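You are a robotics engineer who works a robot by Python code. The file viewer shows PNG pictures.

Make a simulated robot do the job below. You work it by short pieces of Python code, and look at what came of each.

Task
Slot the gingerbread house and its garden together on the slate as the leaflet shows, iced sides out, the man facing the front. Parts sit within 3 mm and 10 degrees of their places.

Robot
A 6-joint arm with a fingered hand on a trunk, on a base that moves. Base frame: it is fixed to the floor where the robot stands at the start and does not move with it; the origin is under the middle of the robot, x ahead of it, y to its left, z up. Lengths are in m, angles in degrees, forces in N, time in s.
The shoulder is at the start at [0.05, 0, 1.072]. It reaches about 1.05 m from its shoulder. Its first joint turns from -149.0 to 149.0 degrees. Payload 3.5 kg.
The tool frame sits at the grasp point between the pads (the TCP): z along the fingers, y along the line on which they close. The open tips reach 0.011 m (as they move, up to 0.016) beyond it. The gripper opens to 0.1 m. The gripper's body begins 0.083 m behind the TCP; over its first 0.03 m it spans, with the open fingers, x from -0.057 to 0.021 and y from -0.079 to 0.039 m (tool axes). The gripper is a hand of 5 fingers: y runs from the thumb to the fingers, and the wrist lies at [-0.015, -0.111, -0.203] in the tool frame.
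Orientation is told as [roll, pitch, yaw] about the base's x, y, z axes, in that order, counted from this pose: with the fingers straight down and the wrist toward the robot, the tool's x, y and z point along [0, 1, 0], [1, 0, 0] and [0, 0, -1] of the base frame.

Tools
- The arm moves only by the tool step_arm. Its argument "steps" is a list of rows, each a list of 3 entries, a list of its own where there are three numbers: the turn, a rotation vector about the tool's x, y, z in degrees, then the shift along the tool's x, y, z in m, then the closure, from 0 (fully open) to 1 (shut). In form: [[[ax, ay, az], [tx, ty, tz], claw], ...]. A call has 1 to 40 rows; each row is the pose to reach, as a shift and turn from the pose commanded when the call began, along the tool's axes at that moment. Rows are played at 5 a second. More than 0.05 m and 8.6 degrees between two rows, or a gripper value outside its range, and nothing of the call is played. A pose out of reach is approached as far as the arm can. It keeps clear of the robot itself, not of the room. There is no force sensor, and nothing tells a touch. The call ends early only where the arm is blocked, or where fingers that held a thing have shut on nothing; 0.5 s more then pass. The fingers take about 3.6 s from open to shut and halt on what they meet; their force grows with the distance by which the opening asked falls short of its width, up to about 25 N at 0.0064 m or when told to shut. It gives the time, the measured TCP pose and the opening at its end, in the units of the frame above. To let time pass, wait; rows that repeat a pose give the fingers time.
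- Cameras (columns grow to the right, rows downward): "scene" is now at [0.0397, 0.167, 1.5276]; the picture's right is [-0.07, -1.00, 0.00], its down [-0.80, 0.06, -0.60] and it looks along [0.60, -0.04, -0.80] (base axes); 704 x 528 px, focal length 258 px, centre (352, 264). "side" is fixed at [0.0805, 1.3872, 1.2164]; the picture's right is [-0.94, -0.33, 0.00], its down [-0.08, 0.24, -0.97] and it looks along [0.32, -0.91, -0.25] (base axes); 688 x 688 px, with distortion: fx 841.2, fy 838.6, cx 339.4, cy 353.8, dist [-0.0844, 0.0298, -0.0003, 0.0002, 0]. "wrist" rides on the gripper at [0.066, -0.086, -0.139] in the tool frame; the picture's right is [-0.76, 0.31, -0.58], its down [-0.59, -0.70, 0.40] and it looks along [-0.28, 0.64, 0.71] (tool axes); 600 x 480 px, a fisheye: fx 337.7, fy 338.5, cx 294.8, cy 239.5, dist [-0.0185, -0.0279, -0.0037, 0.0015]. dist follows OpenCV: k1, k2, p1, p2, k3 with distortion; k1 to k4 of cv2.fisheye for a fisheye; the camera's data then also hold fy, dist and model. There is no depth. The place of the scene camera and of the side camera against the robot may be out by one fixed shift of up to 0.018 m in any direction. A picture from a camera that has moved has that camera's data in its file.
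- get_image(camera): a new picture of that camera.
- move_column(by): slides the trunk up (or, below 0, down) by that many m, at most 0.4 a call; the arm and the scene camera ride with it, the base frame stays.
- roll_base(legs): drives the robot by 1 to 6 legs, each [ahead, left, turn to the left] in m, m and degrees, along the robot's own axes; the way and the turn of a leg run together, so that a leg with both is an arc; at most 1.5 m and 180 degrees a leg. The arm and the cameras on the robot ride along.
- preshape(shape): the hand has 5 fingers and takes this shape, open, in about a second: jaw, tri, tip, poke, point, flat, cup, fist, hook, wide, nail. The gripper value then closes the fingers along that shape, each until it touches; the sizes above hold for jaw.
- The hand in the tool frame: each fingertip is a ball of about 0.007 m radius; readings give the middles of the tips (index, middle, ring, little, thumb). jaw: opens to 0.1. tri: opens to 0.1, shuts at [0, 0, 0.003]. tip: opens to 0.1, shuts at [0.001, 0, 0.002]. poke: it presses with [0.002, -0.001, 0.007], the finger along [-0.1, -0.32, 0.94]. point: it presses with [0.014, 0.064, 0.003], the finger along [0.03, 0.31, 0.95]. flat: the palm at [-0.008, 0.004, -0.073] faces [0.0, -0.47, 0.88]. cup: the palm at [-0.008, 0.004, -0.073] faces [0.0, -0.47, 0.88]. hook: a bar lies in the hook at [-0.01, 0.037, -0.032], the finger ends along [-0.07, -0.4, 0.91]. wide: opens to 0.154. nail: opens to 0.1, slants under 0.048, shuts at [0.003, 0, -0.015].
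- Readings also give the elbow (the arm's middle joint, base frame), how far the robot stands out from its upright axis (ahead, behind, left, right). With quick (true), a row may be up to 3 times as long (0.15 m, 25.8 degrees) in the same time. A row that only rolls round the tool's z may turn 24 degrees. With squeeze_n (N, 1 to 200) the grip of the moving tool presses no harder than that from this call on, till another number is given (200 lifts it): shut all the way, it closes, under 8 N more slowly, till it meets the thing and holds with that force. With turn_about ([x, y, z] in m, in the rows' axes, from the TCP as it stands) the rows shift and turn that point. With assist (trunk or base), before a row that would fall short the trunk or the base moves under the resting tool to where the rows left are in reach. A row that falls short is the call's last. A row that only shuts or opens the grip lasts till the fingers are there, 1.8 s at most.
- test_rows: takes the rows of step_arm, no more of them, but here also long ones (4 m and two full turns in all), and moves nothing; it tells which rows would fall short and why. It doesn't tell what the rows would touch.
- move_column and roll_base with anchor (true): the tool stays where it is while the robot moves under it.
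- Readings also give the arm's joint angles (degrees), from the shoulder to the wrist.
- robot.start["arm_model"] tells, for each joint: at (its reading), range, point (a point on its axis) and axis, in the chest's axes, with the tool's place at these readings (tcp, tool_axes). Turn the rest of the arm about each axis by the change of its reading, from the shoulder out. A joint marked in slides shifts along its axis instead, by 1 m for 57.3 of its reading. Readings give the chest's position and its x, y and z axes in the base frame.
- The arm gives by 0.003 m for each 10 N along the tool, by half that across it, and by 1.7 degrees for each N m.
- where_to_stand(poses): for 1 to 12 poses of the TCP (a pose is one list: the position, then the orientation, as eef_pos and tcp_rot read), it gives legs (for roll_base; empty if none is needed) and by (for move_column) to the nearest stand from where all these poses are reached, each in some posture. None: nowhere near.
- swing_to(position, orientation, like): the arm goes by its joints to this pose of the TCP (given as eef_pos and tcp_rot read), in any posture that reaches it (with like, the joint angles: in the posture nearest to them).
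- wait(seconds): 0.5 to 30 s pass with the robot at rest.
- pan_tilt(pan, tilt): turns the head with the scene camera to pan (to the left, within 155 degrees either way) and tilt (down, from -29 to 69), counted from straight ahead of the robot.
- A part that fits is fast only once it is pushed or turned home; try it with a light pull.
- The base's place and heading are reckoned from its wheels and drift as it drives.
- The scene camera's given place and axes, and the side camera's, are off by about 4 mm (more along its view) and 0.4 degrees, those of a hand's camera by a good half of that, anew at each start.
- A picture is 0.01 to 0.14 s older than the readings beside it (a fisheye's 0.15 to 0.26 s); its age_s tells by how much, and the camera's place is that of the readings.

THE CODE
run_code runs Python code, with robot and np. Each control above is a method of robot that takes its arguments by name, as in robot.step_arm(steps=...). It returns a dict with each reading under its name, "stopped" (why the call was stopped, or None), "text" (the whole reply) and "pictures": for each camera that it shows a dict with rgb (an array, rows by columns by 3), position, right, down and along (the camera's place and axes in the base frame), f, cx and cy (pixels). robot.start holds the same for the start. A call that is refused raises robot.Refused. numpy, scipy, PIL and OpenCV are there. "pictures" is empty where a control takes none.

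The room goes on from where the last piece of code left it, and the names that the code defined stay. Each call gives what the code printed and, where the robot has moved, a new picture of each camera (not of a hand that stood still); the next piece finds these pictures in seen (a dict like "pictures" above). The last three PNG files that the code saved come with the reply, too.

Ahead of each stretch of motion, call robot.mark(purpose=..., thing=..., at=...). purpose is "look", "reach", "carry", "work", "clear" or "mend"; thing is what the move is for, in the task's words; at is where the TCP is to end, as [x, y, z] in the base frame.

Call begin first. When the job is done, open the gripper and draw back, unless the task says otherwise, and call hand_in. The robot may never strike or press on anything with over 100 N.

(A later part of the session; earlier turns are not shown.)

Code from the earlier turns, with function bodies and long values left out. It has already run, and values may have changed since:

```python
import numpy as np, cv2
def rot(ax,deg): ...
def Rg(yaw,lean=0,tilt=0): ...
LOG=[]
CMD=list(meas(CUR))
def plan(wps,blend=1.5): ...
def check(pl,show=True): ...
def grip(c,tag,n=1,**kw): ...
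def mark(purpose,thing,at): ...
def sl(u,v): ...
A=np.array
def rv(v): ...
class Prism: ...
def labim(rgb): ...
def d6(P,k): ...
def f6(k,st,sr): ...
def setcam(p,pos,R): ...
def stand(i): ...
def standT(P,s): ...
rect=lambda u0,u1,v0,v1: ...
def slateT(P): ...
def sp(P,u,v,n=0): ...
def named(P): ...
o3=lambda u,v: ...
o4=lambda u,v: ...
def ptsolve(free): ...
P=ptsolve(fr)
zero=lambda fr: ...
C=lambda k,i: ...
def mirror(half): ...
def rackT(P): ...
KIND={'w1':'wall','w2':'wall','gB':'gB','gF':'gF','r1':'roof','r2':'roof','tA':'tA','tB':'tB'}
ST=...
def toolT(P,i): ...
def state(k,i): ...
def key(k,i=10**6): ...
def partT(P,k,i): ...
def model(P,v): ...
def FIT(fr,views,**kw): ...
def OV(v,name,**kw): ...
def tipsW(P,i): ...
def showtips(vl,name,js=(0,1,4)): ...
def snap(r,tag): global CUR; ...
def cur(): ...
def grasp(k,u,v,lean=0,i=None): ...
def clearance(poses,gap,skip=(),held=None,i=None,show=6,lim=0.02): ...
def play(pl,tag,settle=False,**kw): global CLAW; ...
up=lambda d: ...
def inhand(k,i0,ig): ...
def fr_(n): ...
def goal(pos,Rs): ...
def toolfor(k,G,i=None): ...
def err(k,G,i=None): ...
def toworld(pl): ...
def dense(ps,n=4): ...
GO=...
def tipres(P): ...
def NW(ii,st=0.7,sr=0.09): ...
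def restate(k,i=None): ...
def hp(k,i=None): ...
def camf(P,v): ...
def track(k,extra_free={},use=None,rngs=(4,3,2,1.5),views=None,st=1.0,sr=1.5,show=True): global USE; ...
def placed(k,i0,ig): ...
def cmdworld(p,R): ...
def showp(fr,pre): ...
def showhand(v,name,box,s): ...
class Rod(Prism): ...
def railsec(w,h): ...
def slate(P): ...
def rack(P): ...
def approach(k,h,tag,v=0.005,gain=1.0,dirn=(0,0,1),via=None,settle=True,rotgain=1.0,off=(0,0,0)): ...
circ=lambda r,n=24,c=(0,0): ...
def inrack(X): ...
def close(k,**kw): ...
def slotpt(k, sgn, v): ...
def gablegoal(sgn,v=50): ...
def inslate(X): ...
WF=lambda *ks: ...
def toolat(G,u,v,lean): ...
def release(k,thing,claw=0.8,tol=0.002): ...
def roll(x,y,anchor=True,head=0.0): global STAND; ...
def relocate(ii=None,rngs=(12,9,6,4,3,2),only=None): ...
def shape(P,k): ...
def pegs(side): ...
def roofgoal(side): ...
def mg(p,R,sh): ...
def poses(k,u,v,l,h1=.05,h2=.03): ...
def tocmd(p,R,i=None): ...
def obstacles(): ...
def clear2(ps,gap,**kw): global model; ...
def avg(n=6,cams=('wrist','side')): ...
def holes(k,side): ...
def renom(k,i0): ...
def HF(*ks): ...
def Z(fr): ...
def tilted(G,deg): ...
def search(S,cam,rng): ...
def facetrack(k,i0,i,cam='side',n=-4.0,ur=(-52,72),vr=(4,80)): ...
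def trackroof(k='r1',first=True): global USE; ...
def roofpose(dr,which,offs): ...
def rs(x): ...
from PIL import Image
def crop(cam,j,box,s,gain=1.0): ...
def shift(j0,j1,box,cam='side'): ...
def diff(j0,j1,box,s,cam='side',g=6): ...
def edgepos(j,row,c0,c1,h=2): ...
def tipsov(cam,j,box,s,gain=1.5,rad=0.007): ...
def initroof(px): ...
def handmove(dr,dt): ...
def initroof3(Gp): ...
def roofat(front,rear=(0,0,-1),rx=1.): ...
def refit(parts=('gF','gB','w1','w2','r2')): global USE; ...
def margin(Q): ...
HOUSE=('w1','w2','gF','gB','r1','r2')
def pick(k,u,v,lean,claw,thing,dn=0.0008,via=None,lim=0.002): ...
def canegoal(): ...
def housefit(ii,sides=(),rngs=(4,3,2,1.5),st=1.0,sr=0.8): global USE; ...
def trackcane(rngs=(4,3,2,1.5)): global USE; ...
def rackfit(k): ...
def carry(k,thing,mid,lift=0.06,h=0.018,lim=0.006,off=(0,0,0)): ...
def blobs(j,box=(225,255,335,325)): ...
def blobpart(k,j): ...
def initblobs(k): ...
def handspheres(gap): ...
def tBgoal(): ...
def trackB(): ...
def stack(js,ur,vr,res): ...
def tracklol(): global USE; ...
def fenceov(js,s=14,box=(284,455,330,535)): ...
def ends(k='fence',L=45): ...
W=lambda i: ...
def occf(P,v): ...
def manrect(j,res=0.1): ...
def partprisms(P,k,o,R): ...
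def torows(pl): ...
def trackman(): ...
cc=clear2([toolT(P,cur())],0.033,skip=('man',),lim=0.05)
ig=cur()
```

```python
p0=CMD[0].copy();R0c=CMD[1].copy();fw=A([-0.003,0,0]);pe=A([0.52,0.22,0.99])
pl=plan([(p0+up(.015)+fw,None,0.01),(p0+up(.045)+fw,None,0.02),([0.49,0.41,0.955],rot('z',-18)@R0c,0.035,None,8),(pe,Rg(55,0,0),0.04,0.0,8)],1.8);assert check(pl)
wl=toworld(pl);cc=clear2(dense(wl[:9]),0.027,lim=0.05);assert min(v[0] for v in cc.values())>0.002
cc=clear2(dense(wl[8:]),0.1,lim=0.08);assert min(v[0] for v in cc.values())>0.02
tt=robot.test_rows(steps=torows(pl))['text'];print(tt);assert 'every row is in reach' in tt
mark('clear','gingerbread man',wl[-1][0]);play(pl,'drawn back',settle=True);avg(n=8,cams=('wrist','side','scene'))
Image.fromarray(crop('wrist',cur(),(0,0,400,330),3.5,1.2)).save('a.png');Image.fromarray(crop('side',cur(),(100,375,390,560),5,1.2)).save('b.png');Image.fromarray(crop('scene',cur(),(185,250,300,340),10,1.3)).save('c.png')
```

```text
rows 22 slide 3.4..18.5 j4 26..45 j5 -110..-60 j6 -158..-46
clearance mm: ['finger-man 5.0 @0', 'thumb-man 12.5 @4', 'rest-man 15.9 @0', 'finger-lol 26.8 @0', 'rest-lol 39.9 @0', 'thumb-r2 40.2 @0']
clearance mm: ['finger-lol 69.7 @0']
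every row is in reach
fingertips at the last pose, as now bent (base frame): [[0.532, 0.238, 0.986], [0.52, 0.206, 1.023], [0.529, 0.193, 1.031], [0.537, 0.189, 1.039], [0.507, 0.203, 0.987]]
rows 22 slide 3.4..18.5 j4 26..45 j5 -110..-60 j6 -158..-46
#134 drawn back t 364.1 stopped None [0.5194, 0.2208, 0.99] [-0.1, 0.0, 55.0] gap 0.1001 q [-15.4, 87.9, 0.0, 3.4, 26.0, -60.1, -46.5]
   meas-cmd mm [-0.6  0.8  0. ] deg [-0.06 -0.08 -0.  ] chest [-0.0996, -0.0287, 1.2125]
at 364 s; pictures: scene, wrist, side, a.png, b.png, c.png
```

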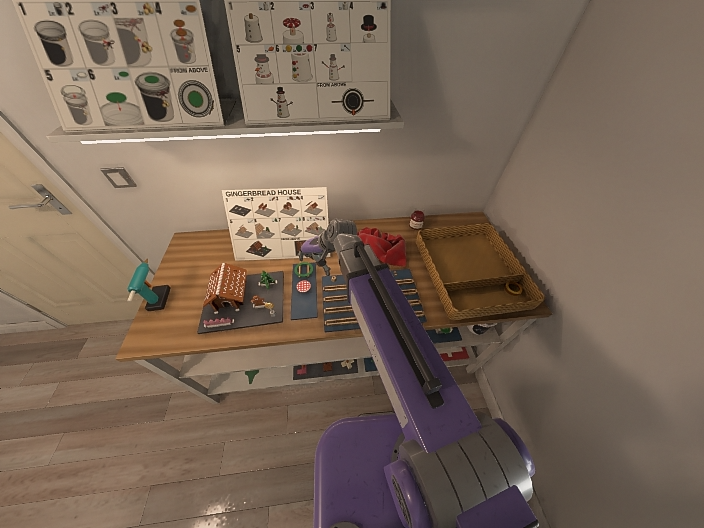

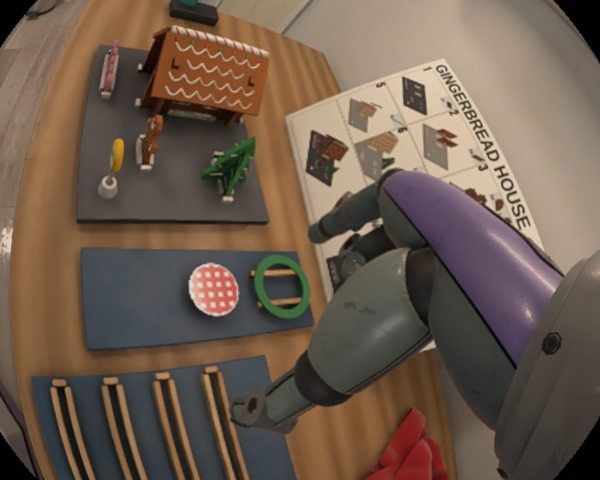

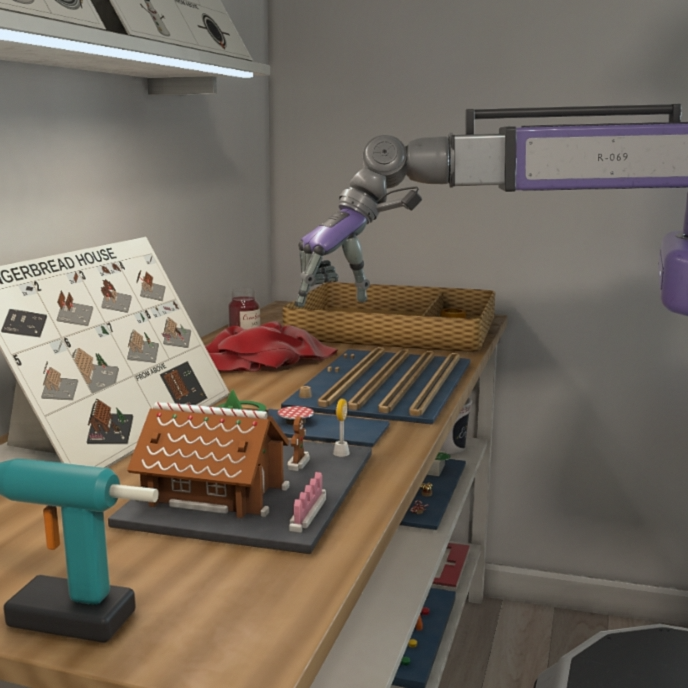

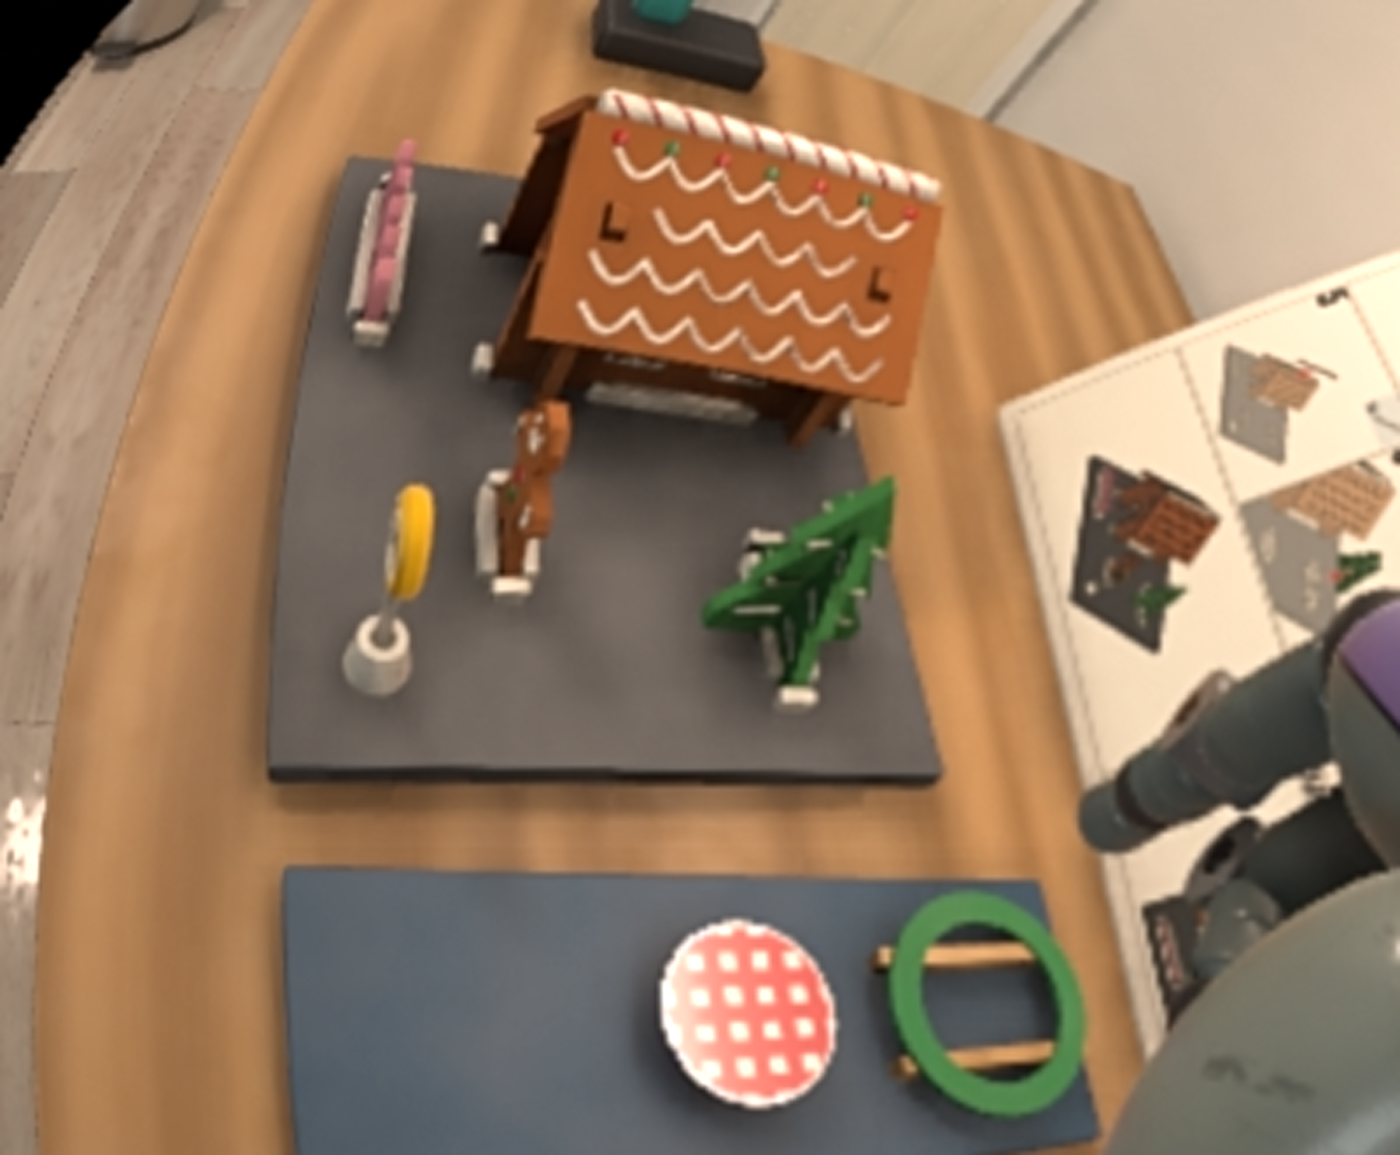

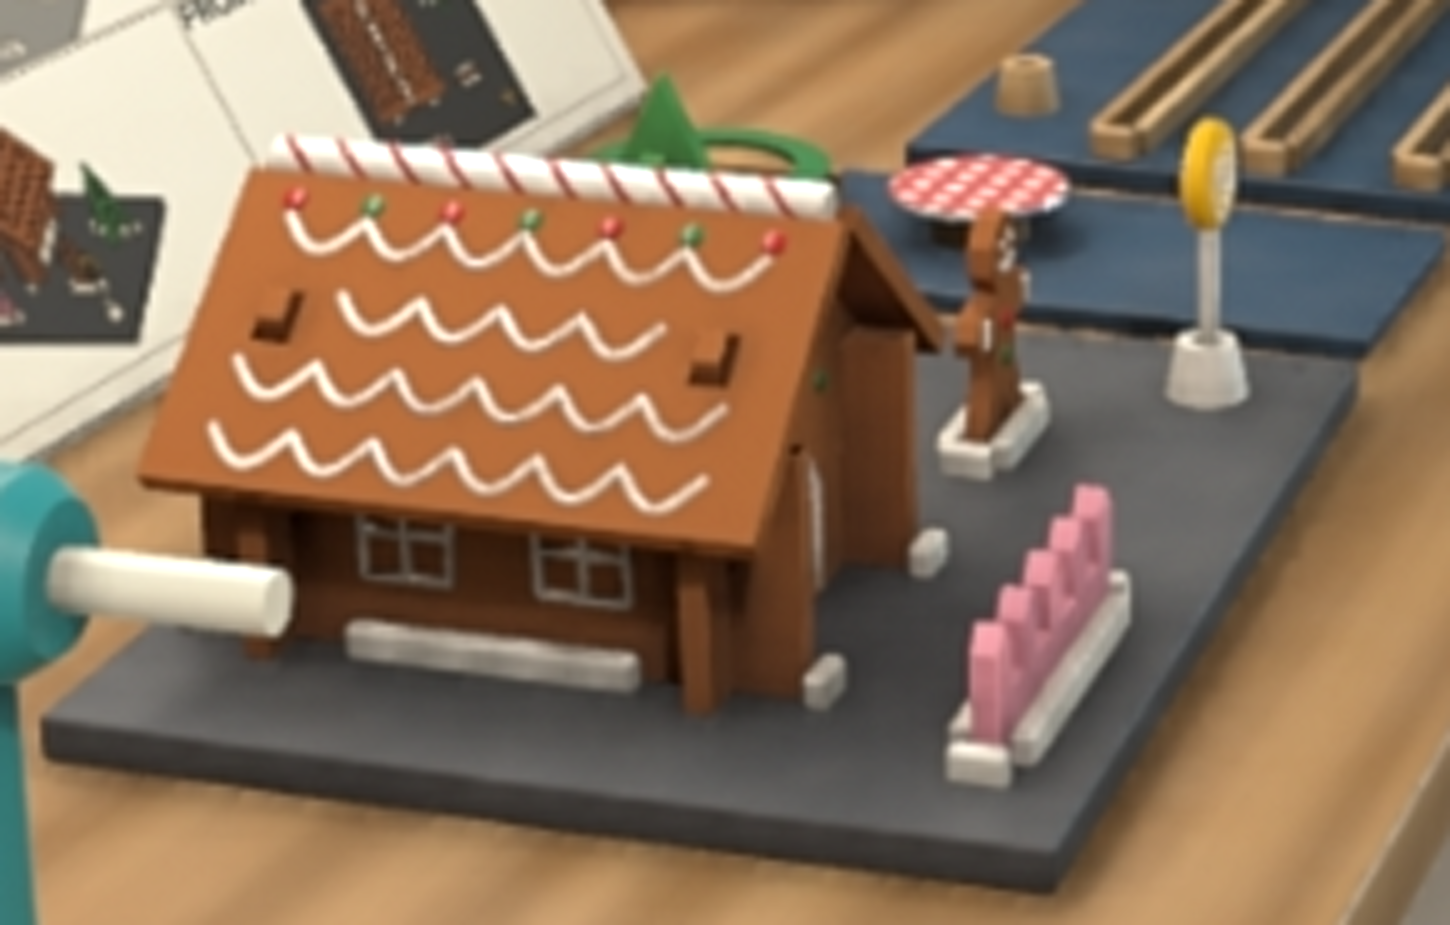

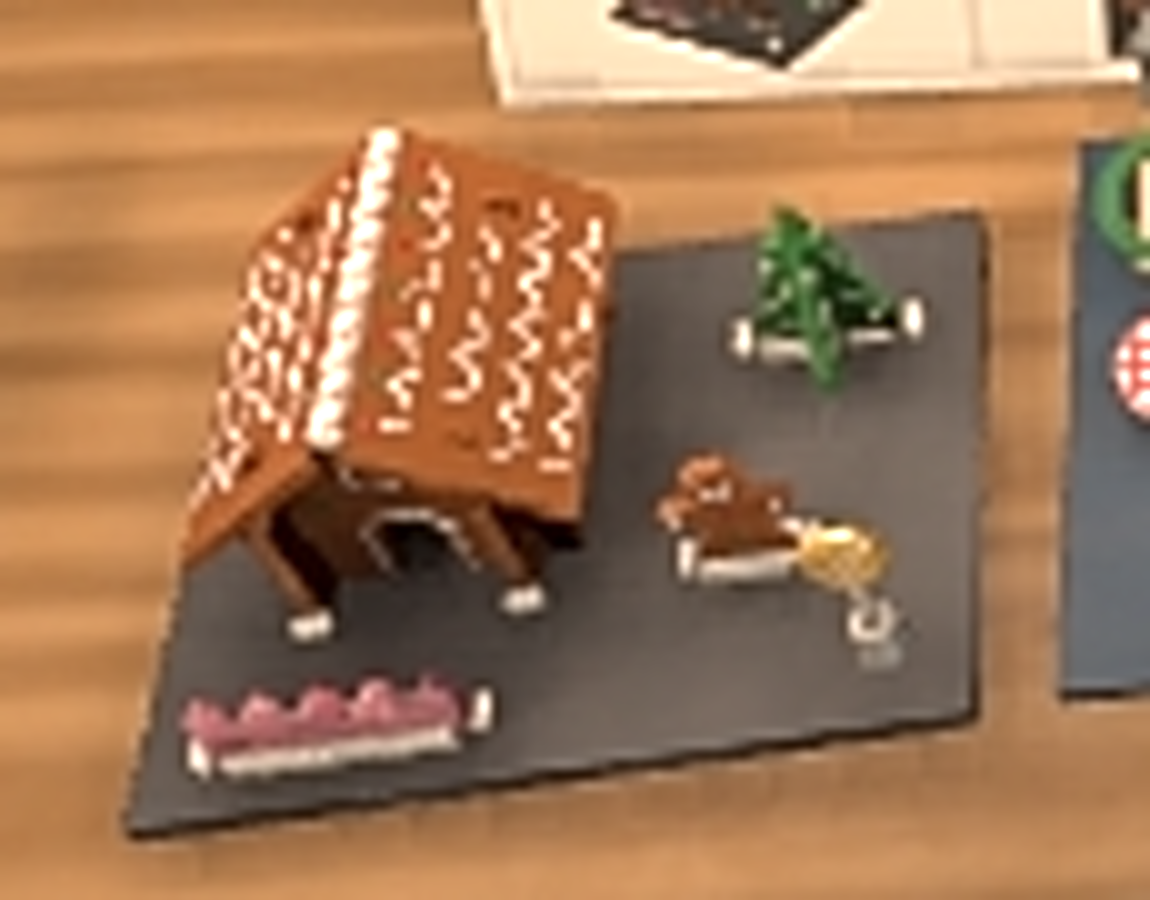

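```python
i=cur()
FIT(NW([i],3,0.3),[('wrist',i)],rngs=(8,5,3,2),crease=0.3,verbose='s')
vs=[('wrist',j) for j in(112,121,123,129,133,134)]+[('side',123),('side',134)]
for k in KIND:
    kk=key(k);fr=f6(kk,0.7,1.0)
    if k=='cane': fr.pop(kk+'.rx',None)
    v2=[v for v in vs if state(k,v[1])[0]==state(k,i)[0]]
    try: FIT(fr,v2,only=[k],rngs=(2.5,1.5),crease=0.4,verbose=False,prior={q:P.get(q,0) for q in fr})
    except Exception as e: print(k,'fit failed',e)
    try: err(k,GO[k]())
    except Exception as e: print(k,e)
OV(('wrist',i),'a.png',box=(65,10,290,235),s=6,gain=1.4);OV(('side',i),'b.png',box=(100,375,390,560),s=5,gain=1.3)
```

```text
{('wrist', 134): (1780, 0.28)}
w1 off (along,up,normal) mm [0.24 0.68 1.33] deg [-0.06  1.41  0.15]
w2 off (along,up,normal) mm [-0.74 -0.16  0.77] deg [-0.02  0.02 -0.89]
gB off (along,up,normal) mm [ 1.27  0.25 -0.82] deg [ 0.59  0.35 -0.53]
gF off (along,up,normal) mm [-0.64 -0.16 -0.34] deg [0.63 0.12 0.59]
r1 off (along,up,normal) mm [ 0.61 -0.73 -0.98] deg [ 0.74 -0.11  0.32]
r2 off (along,up,normal) mm [-0.12  0.23 -0.51] deg [ 0.05 -0.44  0.42]
tA off (along,up,normal) mm [ 0.05 -0.29 -0.21] deg [-0.07 -0.26 -0.4 ]
tB off (along,up,normal) mm [ 0.5  -0.04  0.57] deg [ 0.03 -0.21 -0.01]
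man off (along,up,normal) mm [ 0.15 -0.32 -0.26] deg [-0.01  1.69 -0.15]
fence off (along,up,normal) mm [0.25 0.11 0.22] deg [ 0.32  0.1  -0.33]
lol off (along,up,normal) mm [-0.27 -0.31  1.65] deg [-1.1  -0.81 -0.61]
cane off (along,up,normal) mm [1.03 0.59 0.27] deg [-0.31  0.28  0.12]
at 364 s; pictures: a.png, b.png
```

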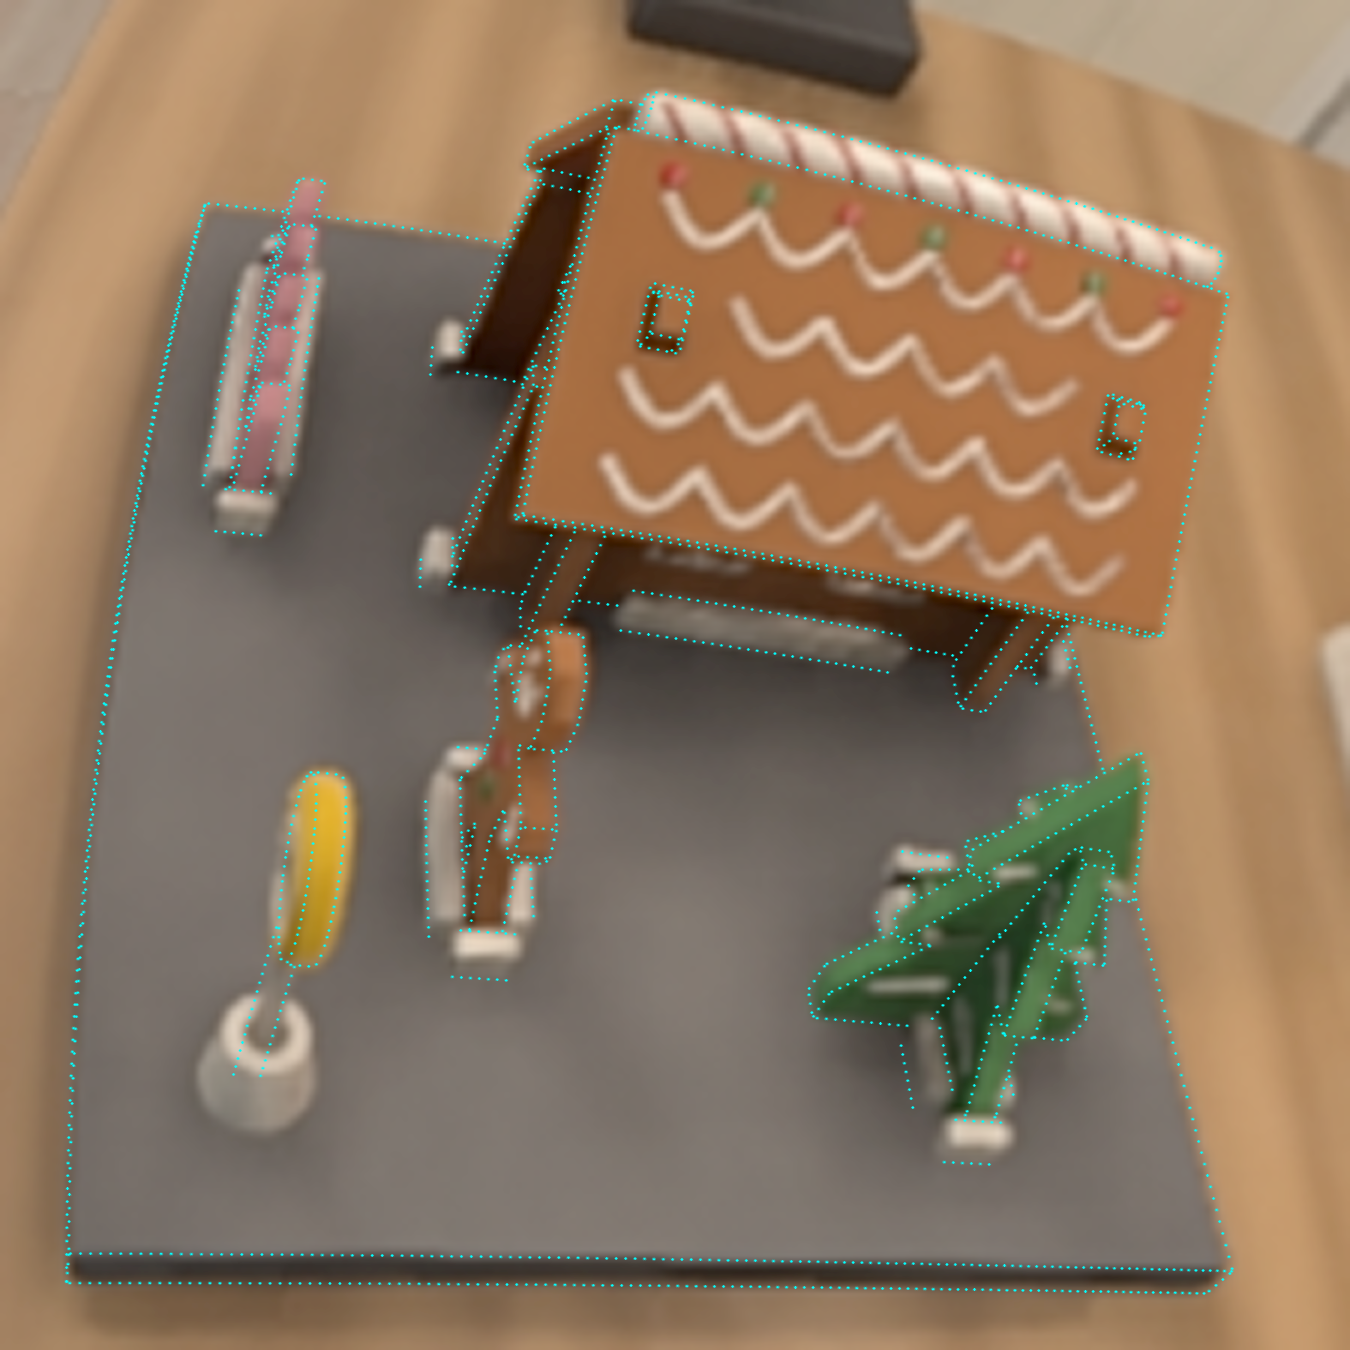

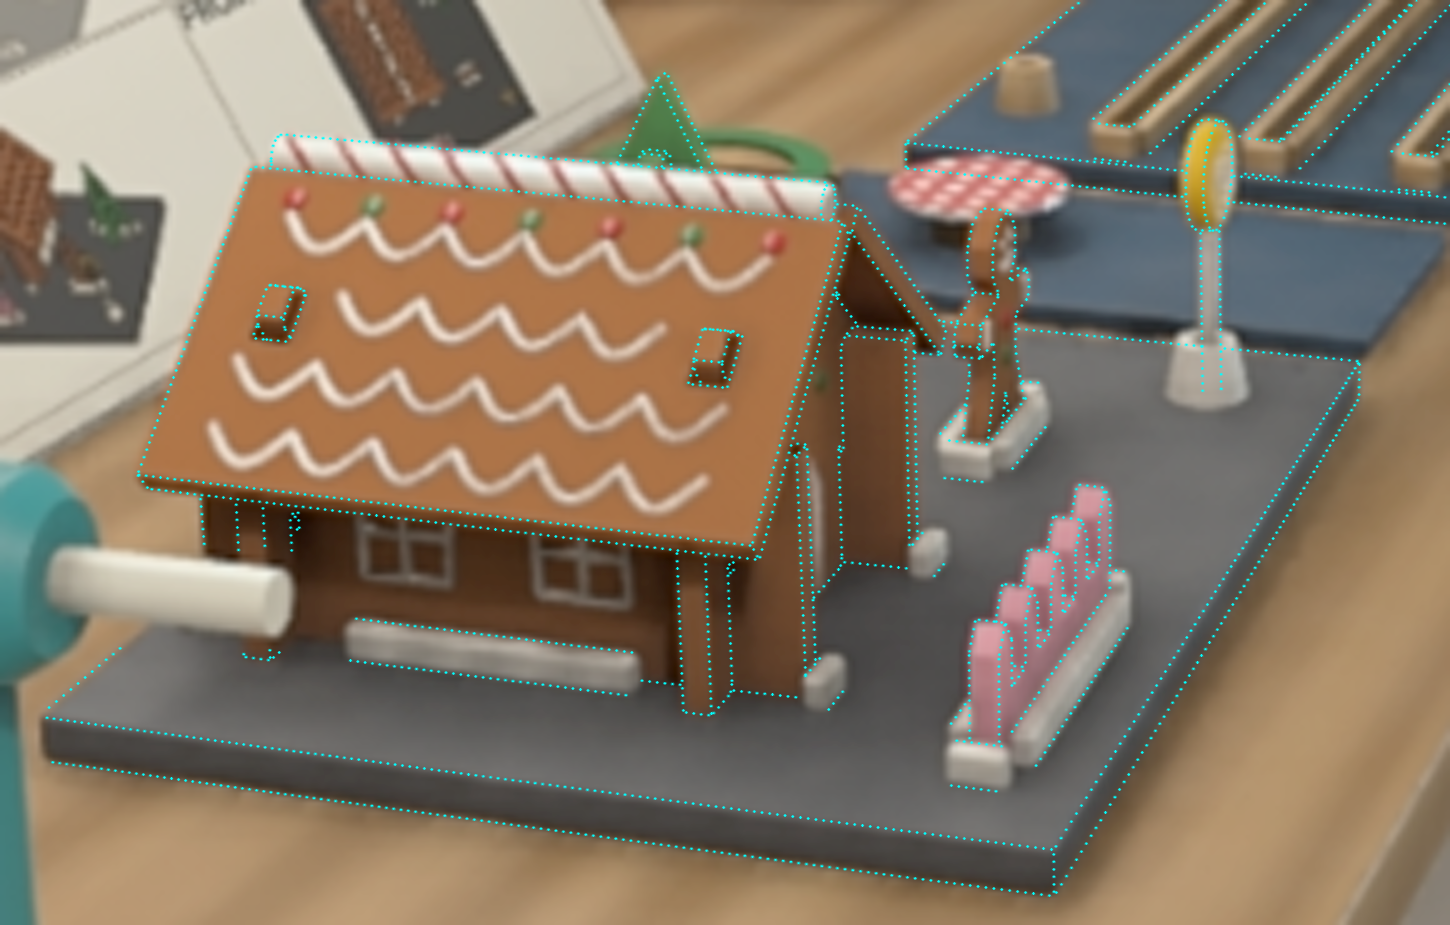

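```python
print([(s[0],s[1]) for s in ST['gB']])
Image.fromarray(np.hstack([LOG[j]['pictures']['wrist']['rgb'] for j in(39,40)])).save('a.png')
Image.fromarray(np.hstack([LOG[j]['pictures']['wrist']['rgb'] for j in(41,46)])).save('b.png')
t,Rs=slateT(P)
for q in list(HOUSE)+['cane']:
    o,R=partT(P,q,cur());c_=o+R[:,1]*{'w':.03,'g':.045,'r':.042,'c':0}[q[0]];print(q,np.round(inslate(c_)-[P['H.u'],P['H.v'],0],1))
Image.fromarray(np.hstack([LOG[0]['pictures']['side']['rgb'],CUR['pictures']['side']['rgb']])).save('c.png')
```

```text
[(0, 'rack'), (24, 'hand'), (25, 'hand'), (26, 'hand'), (27, 'hand'), (28, 'hand'), (29, 'hand'), (30, 'slate'), (50, 'slate'), (63, 'slate'), (67, 'slate'), (71, 'slate')]
w1 [36.9 -0.2 30.7]
w2 [-37.4  -0.3  29.8]
gF [  1.5 -54.   45.3]
gB [ 0.7 54.5 45.7]
r1 [-34.3   0.5  74.8]
r2 [36.4  0.8 74.9]
cane [  1.3   1.  105.6]
at 364 s; pictures: a.png, b.png, c.png
```

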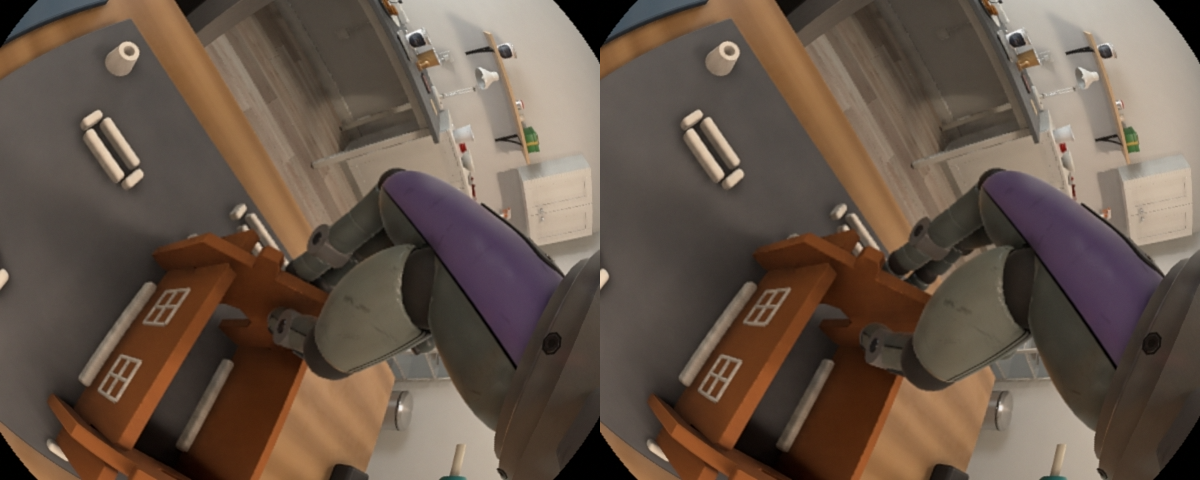

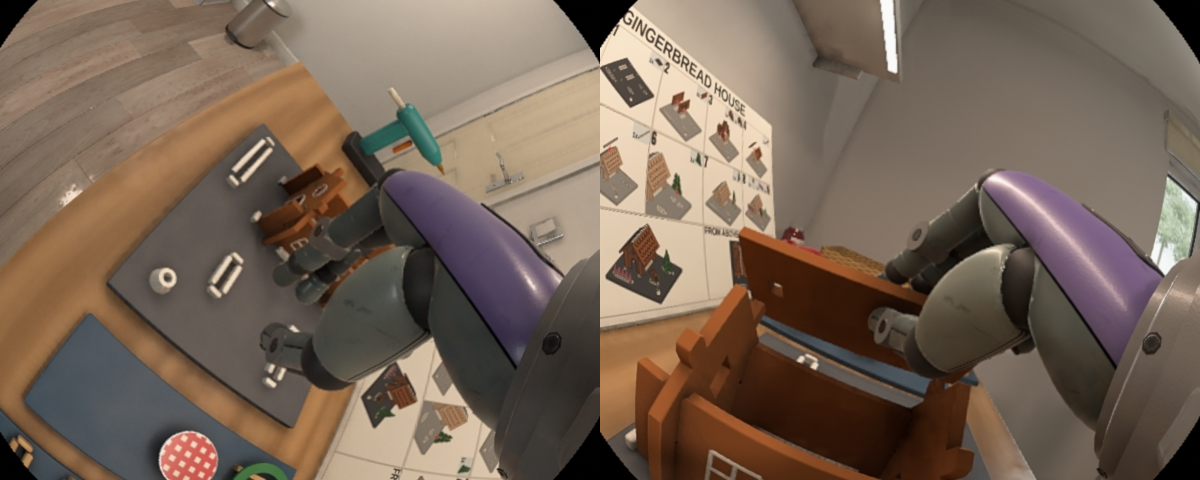

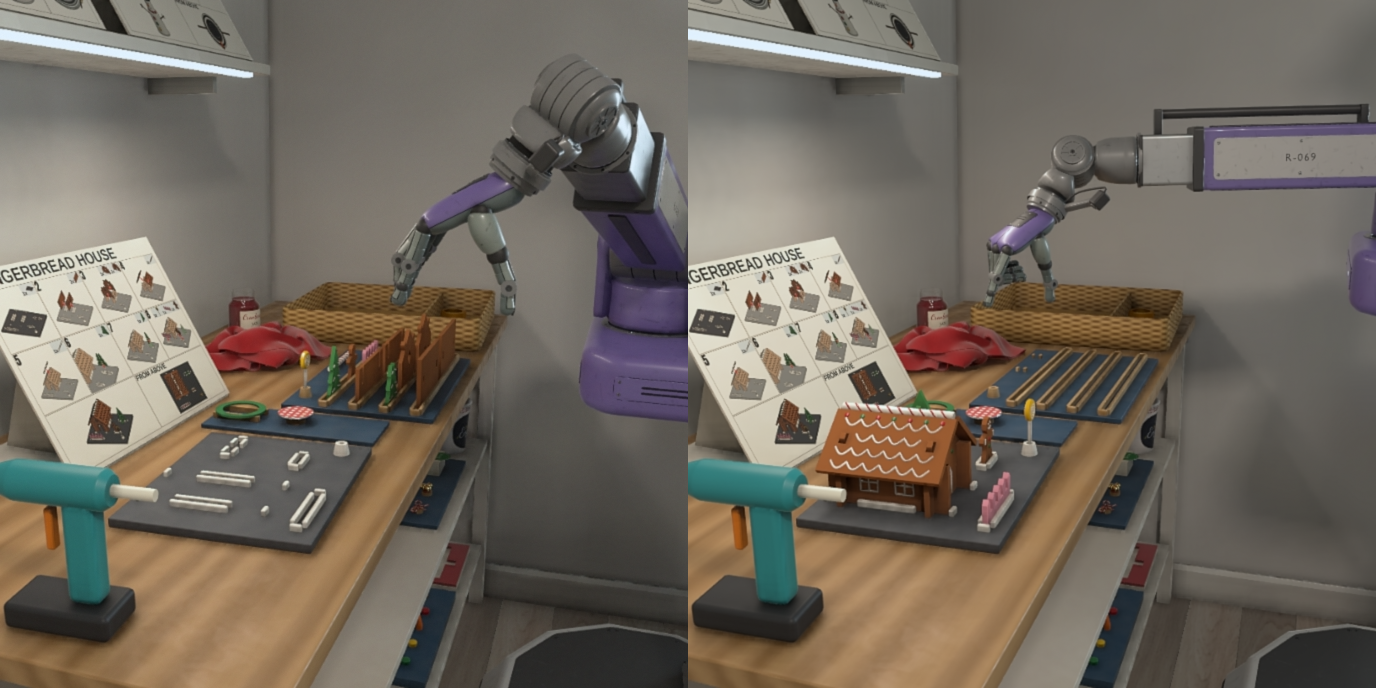

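```python
Image.fromarray(np.hstack([crop('wrist',j,(100,170,400,440),2.6,1.5) for j in(26,30)])).save('a.png')
```

```text
at 364 s; pictures: a.png
```

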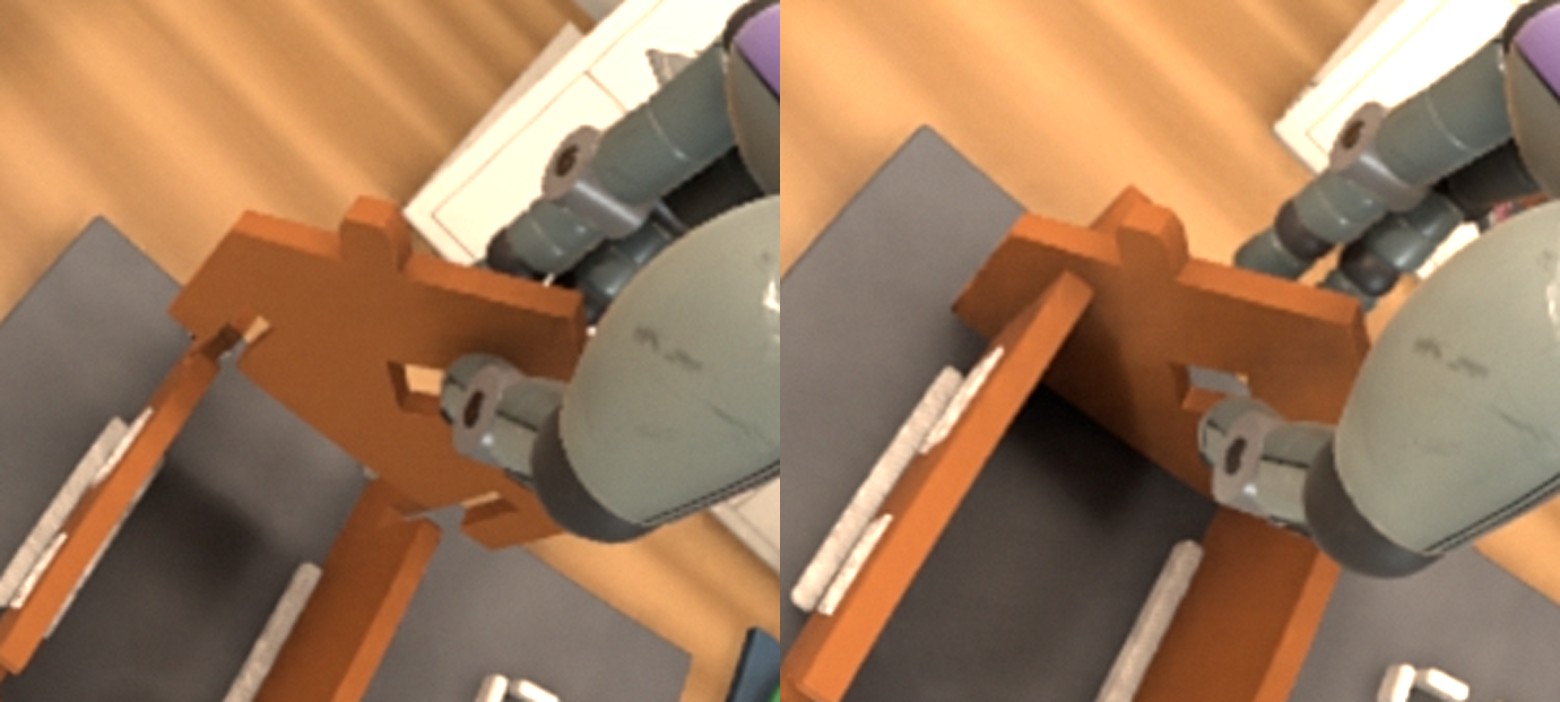

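Request:
hand_in()

```text
Handed in.
```

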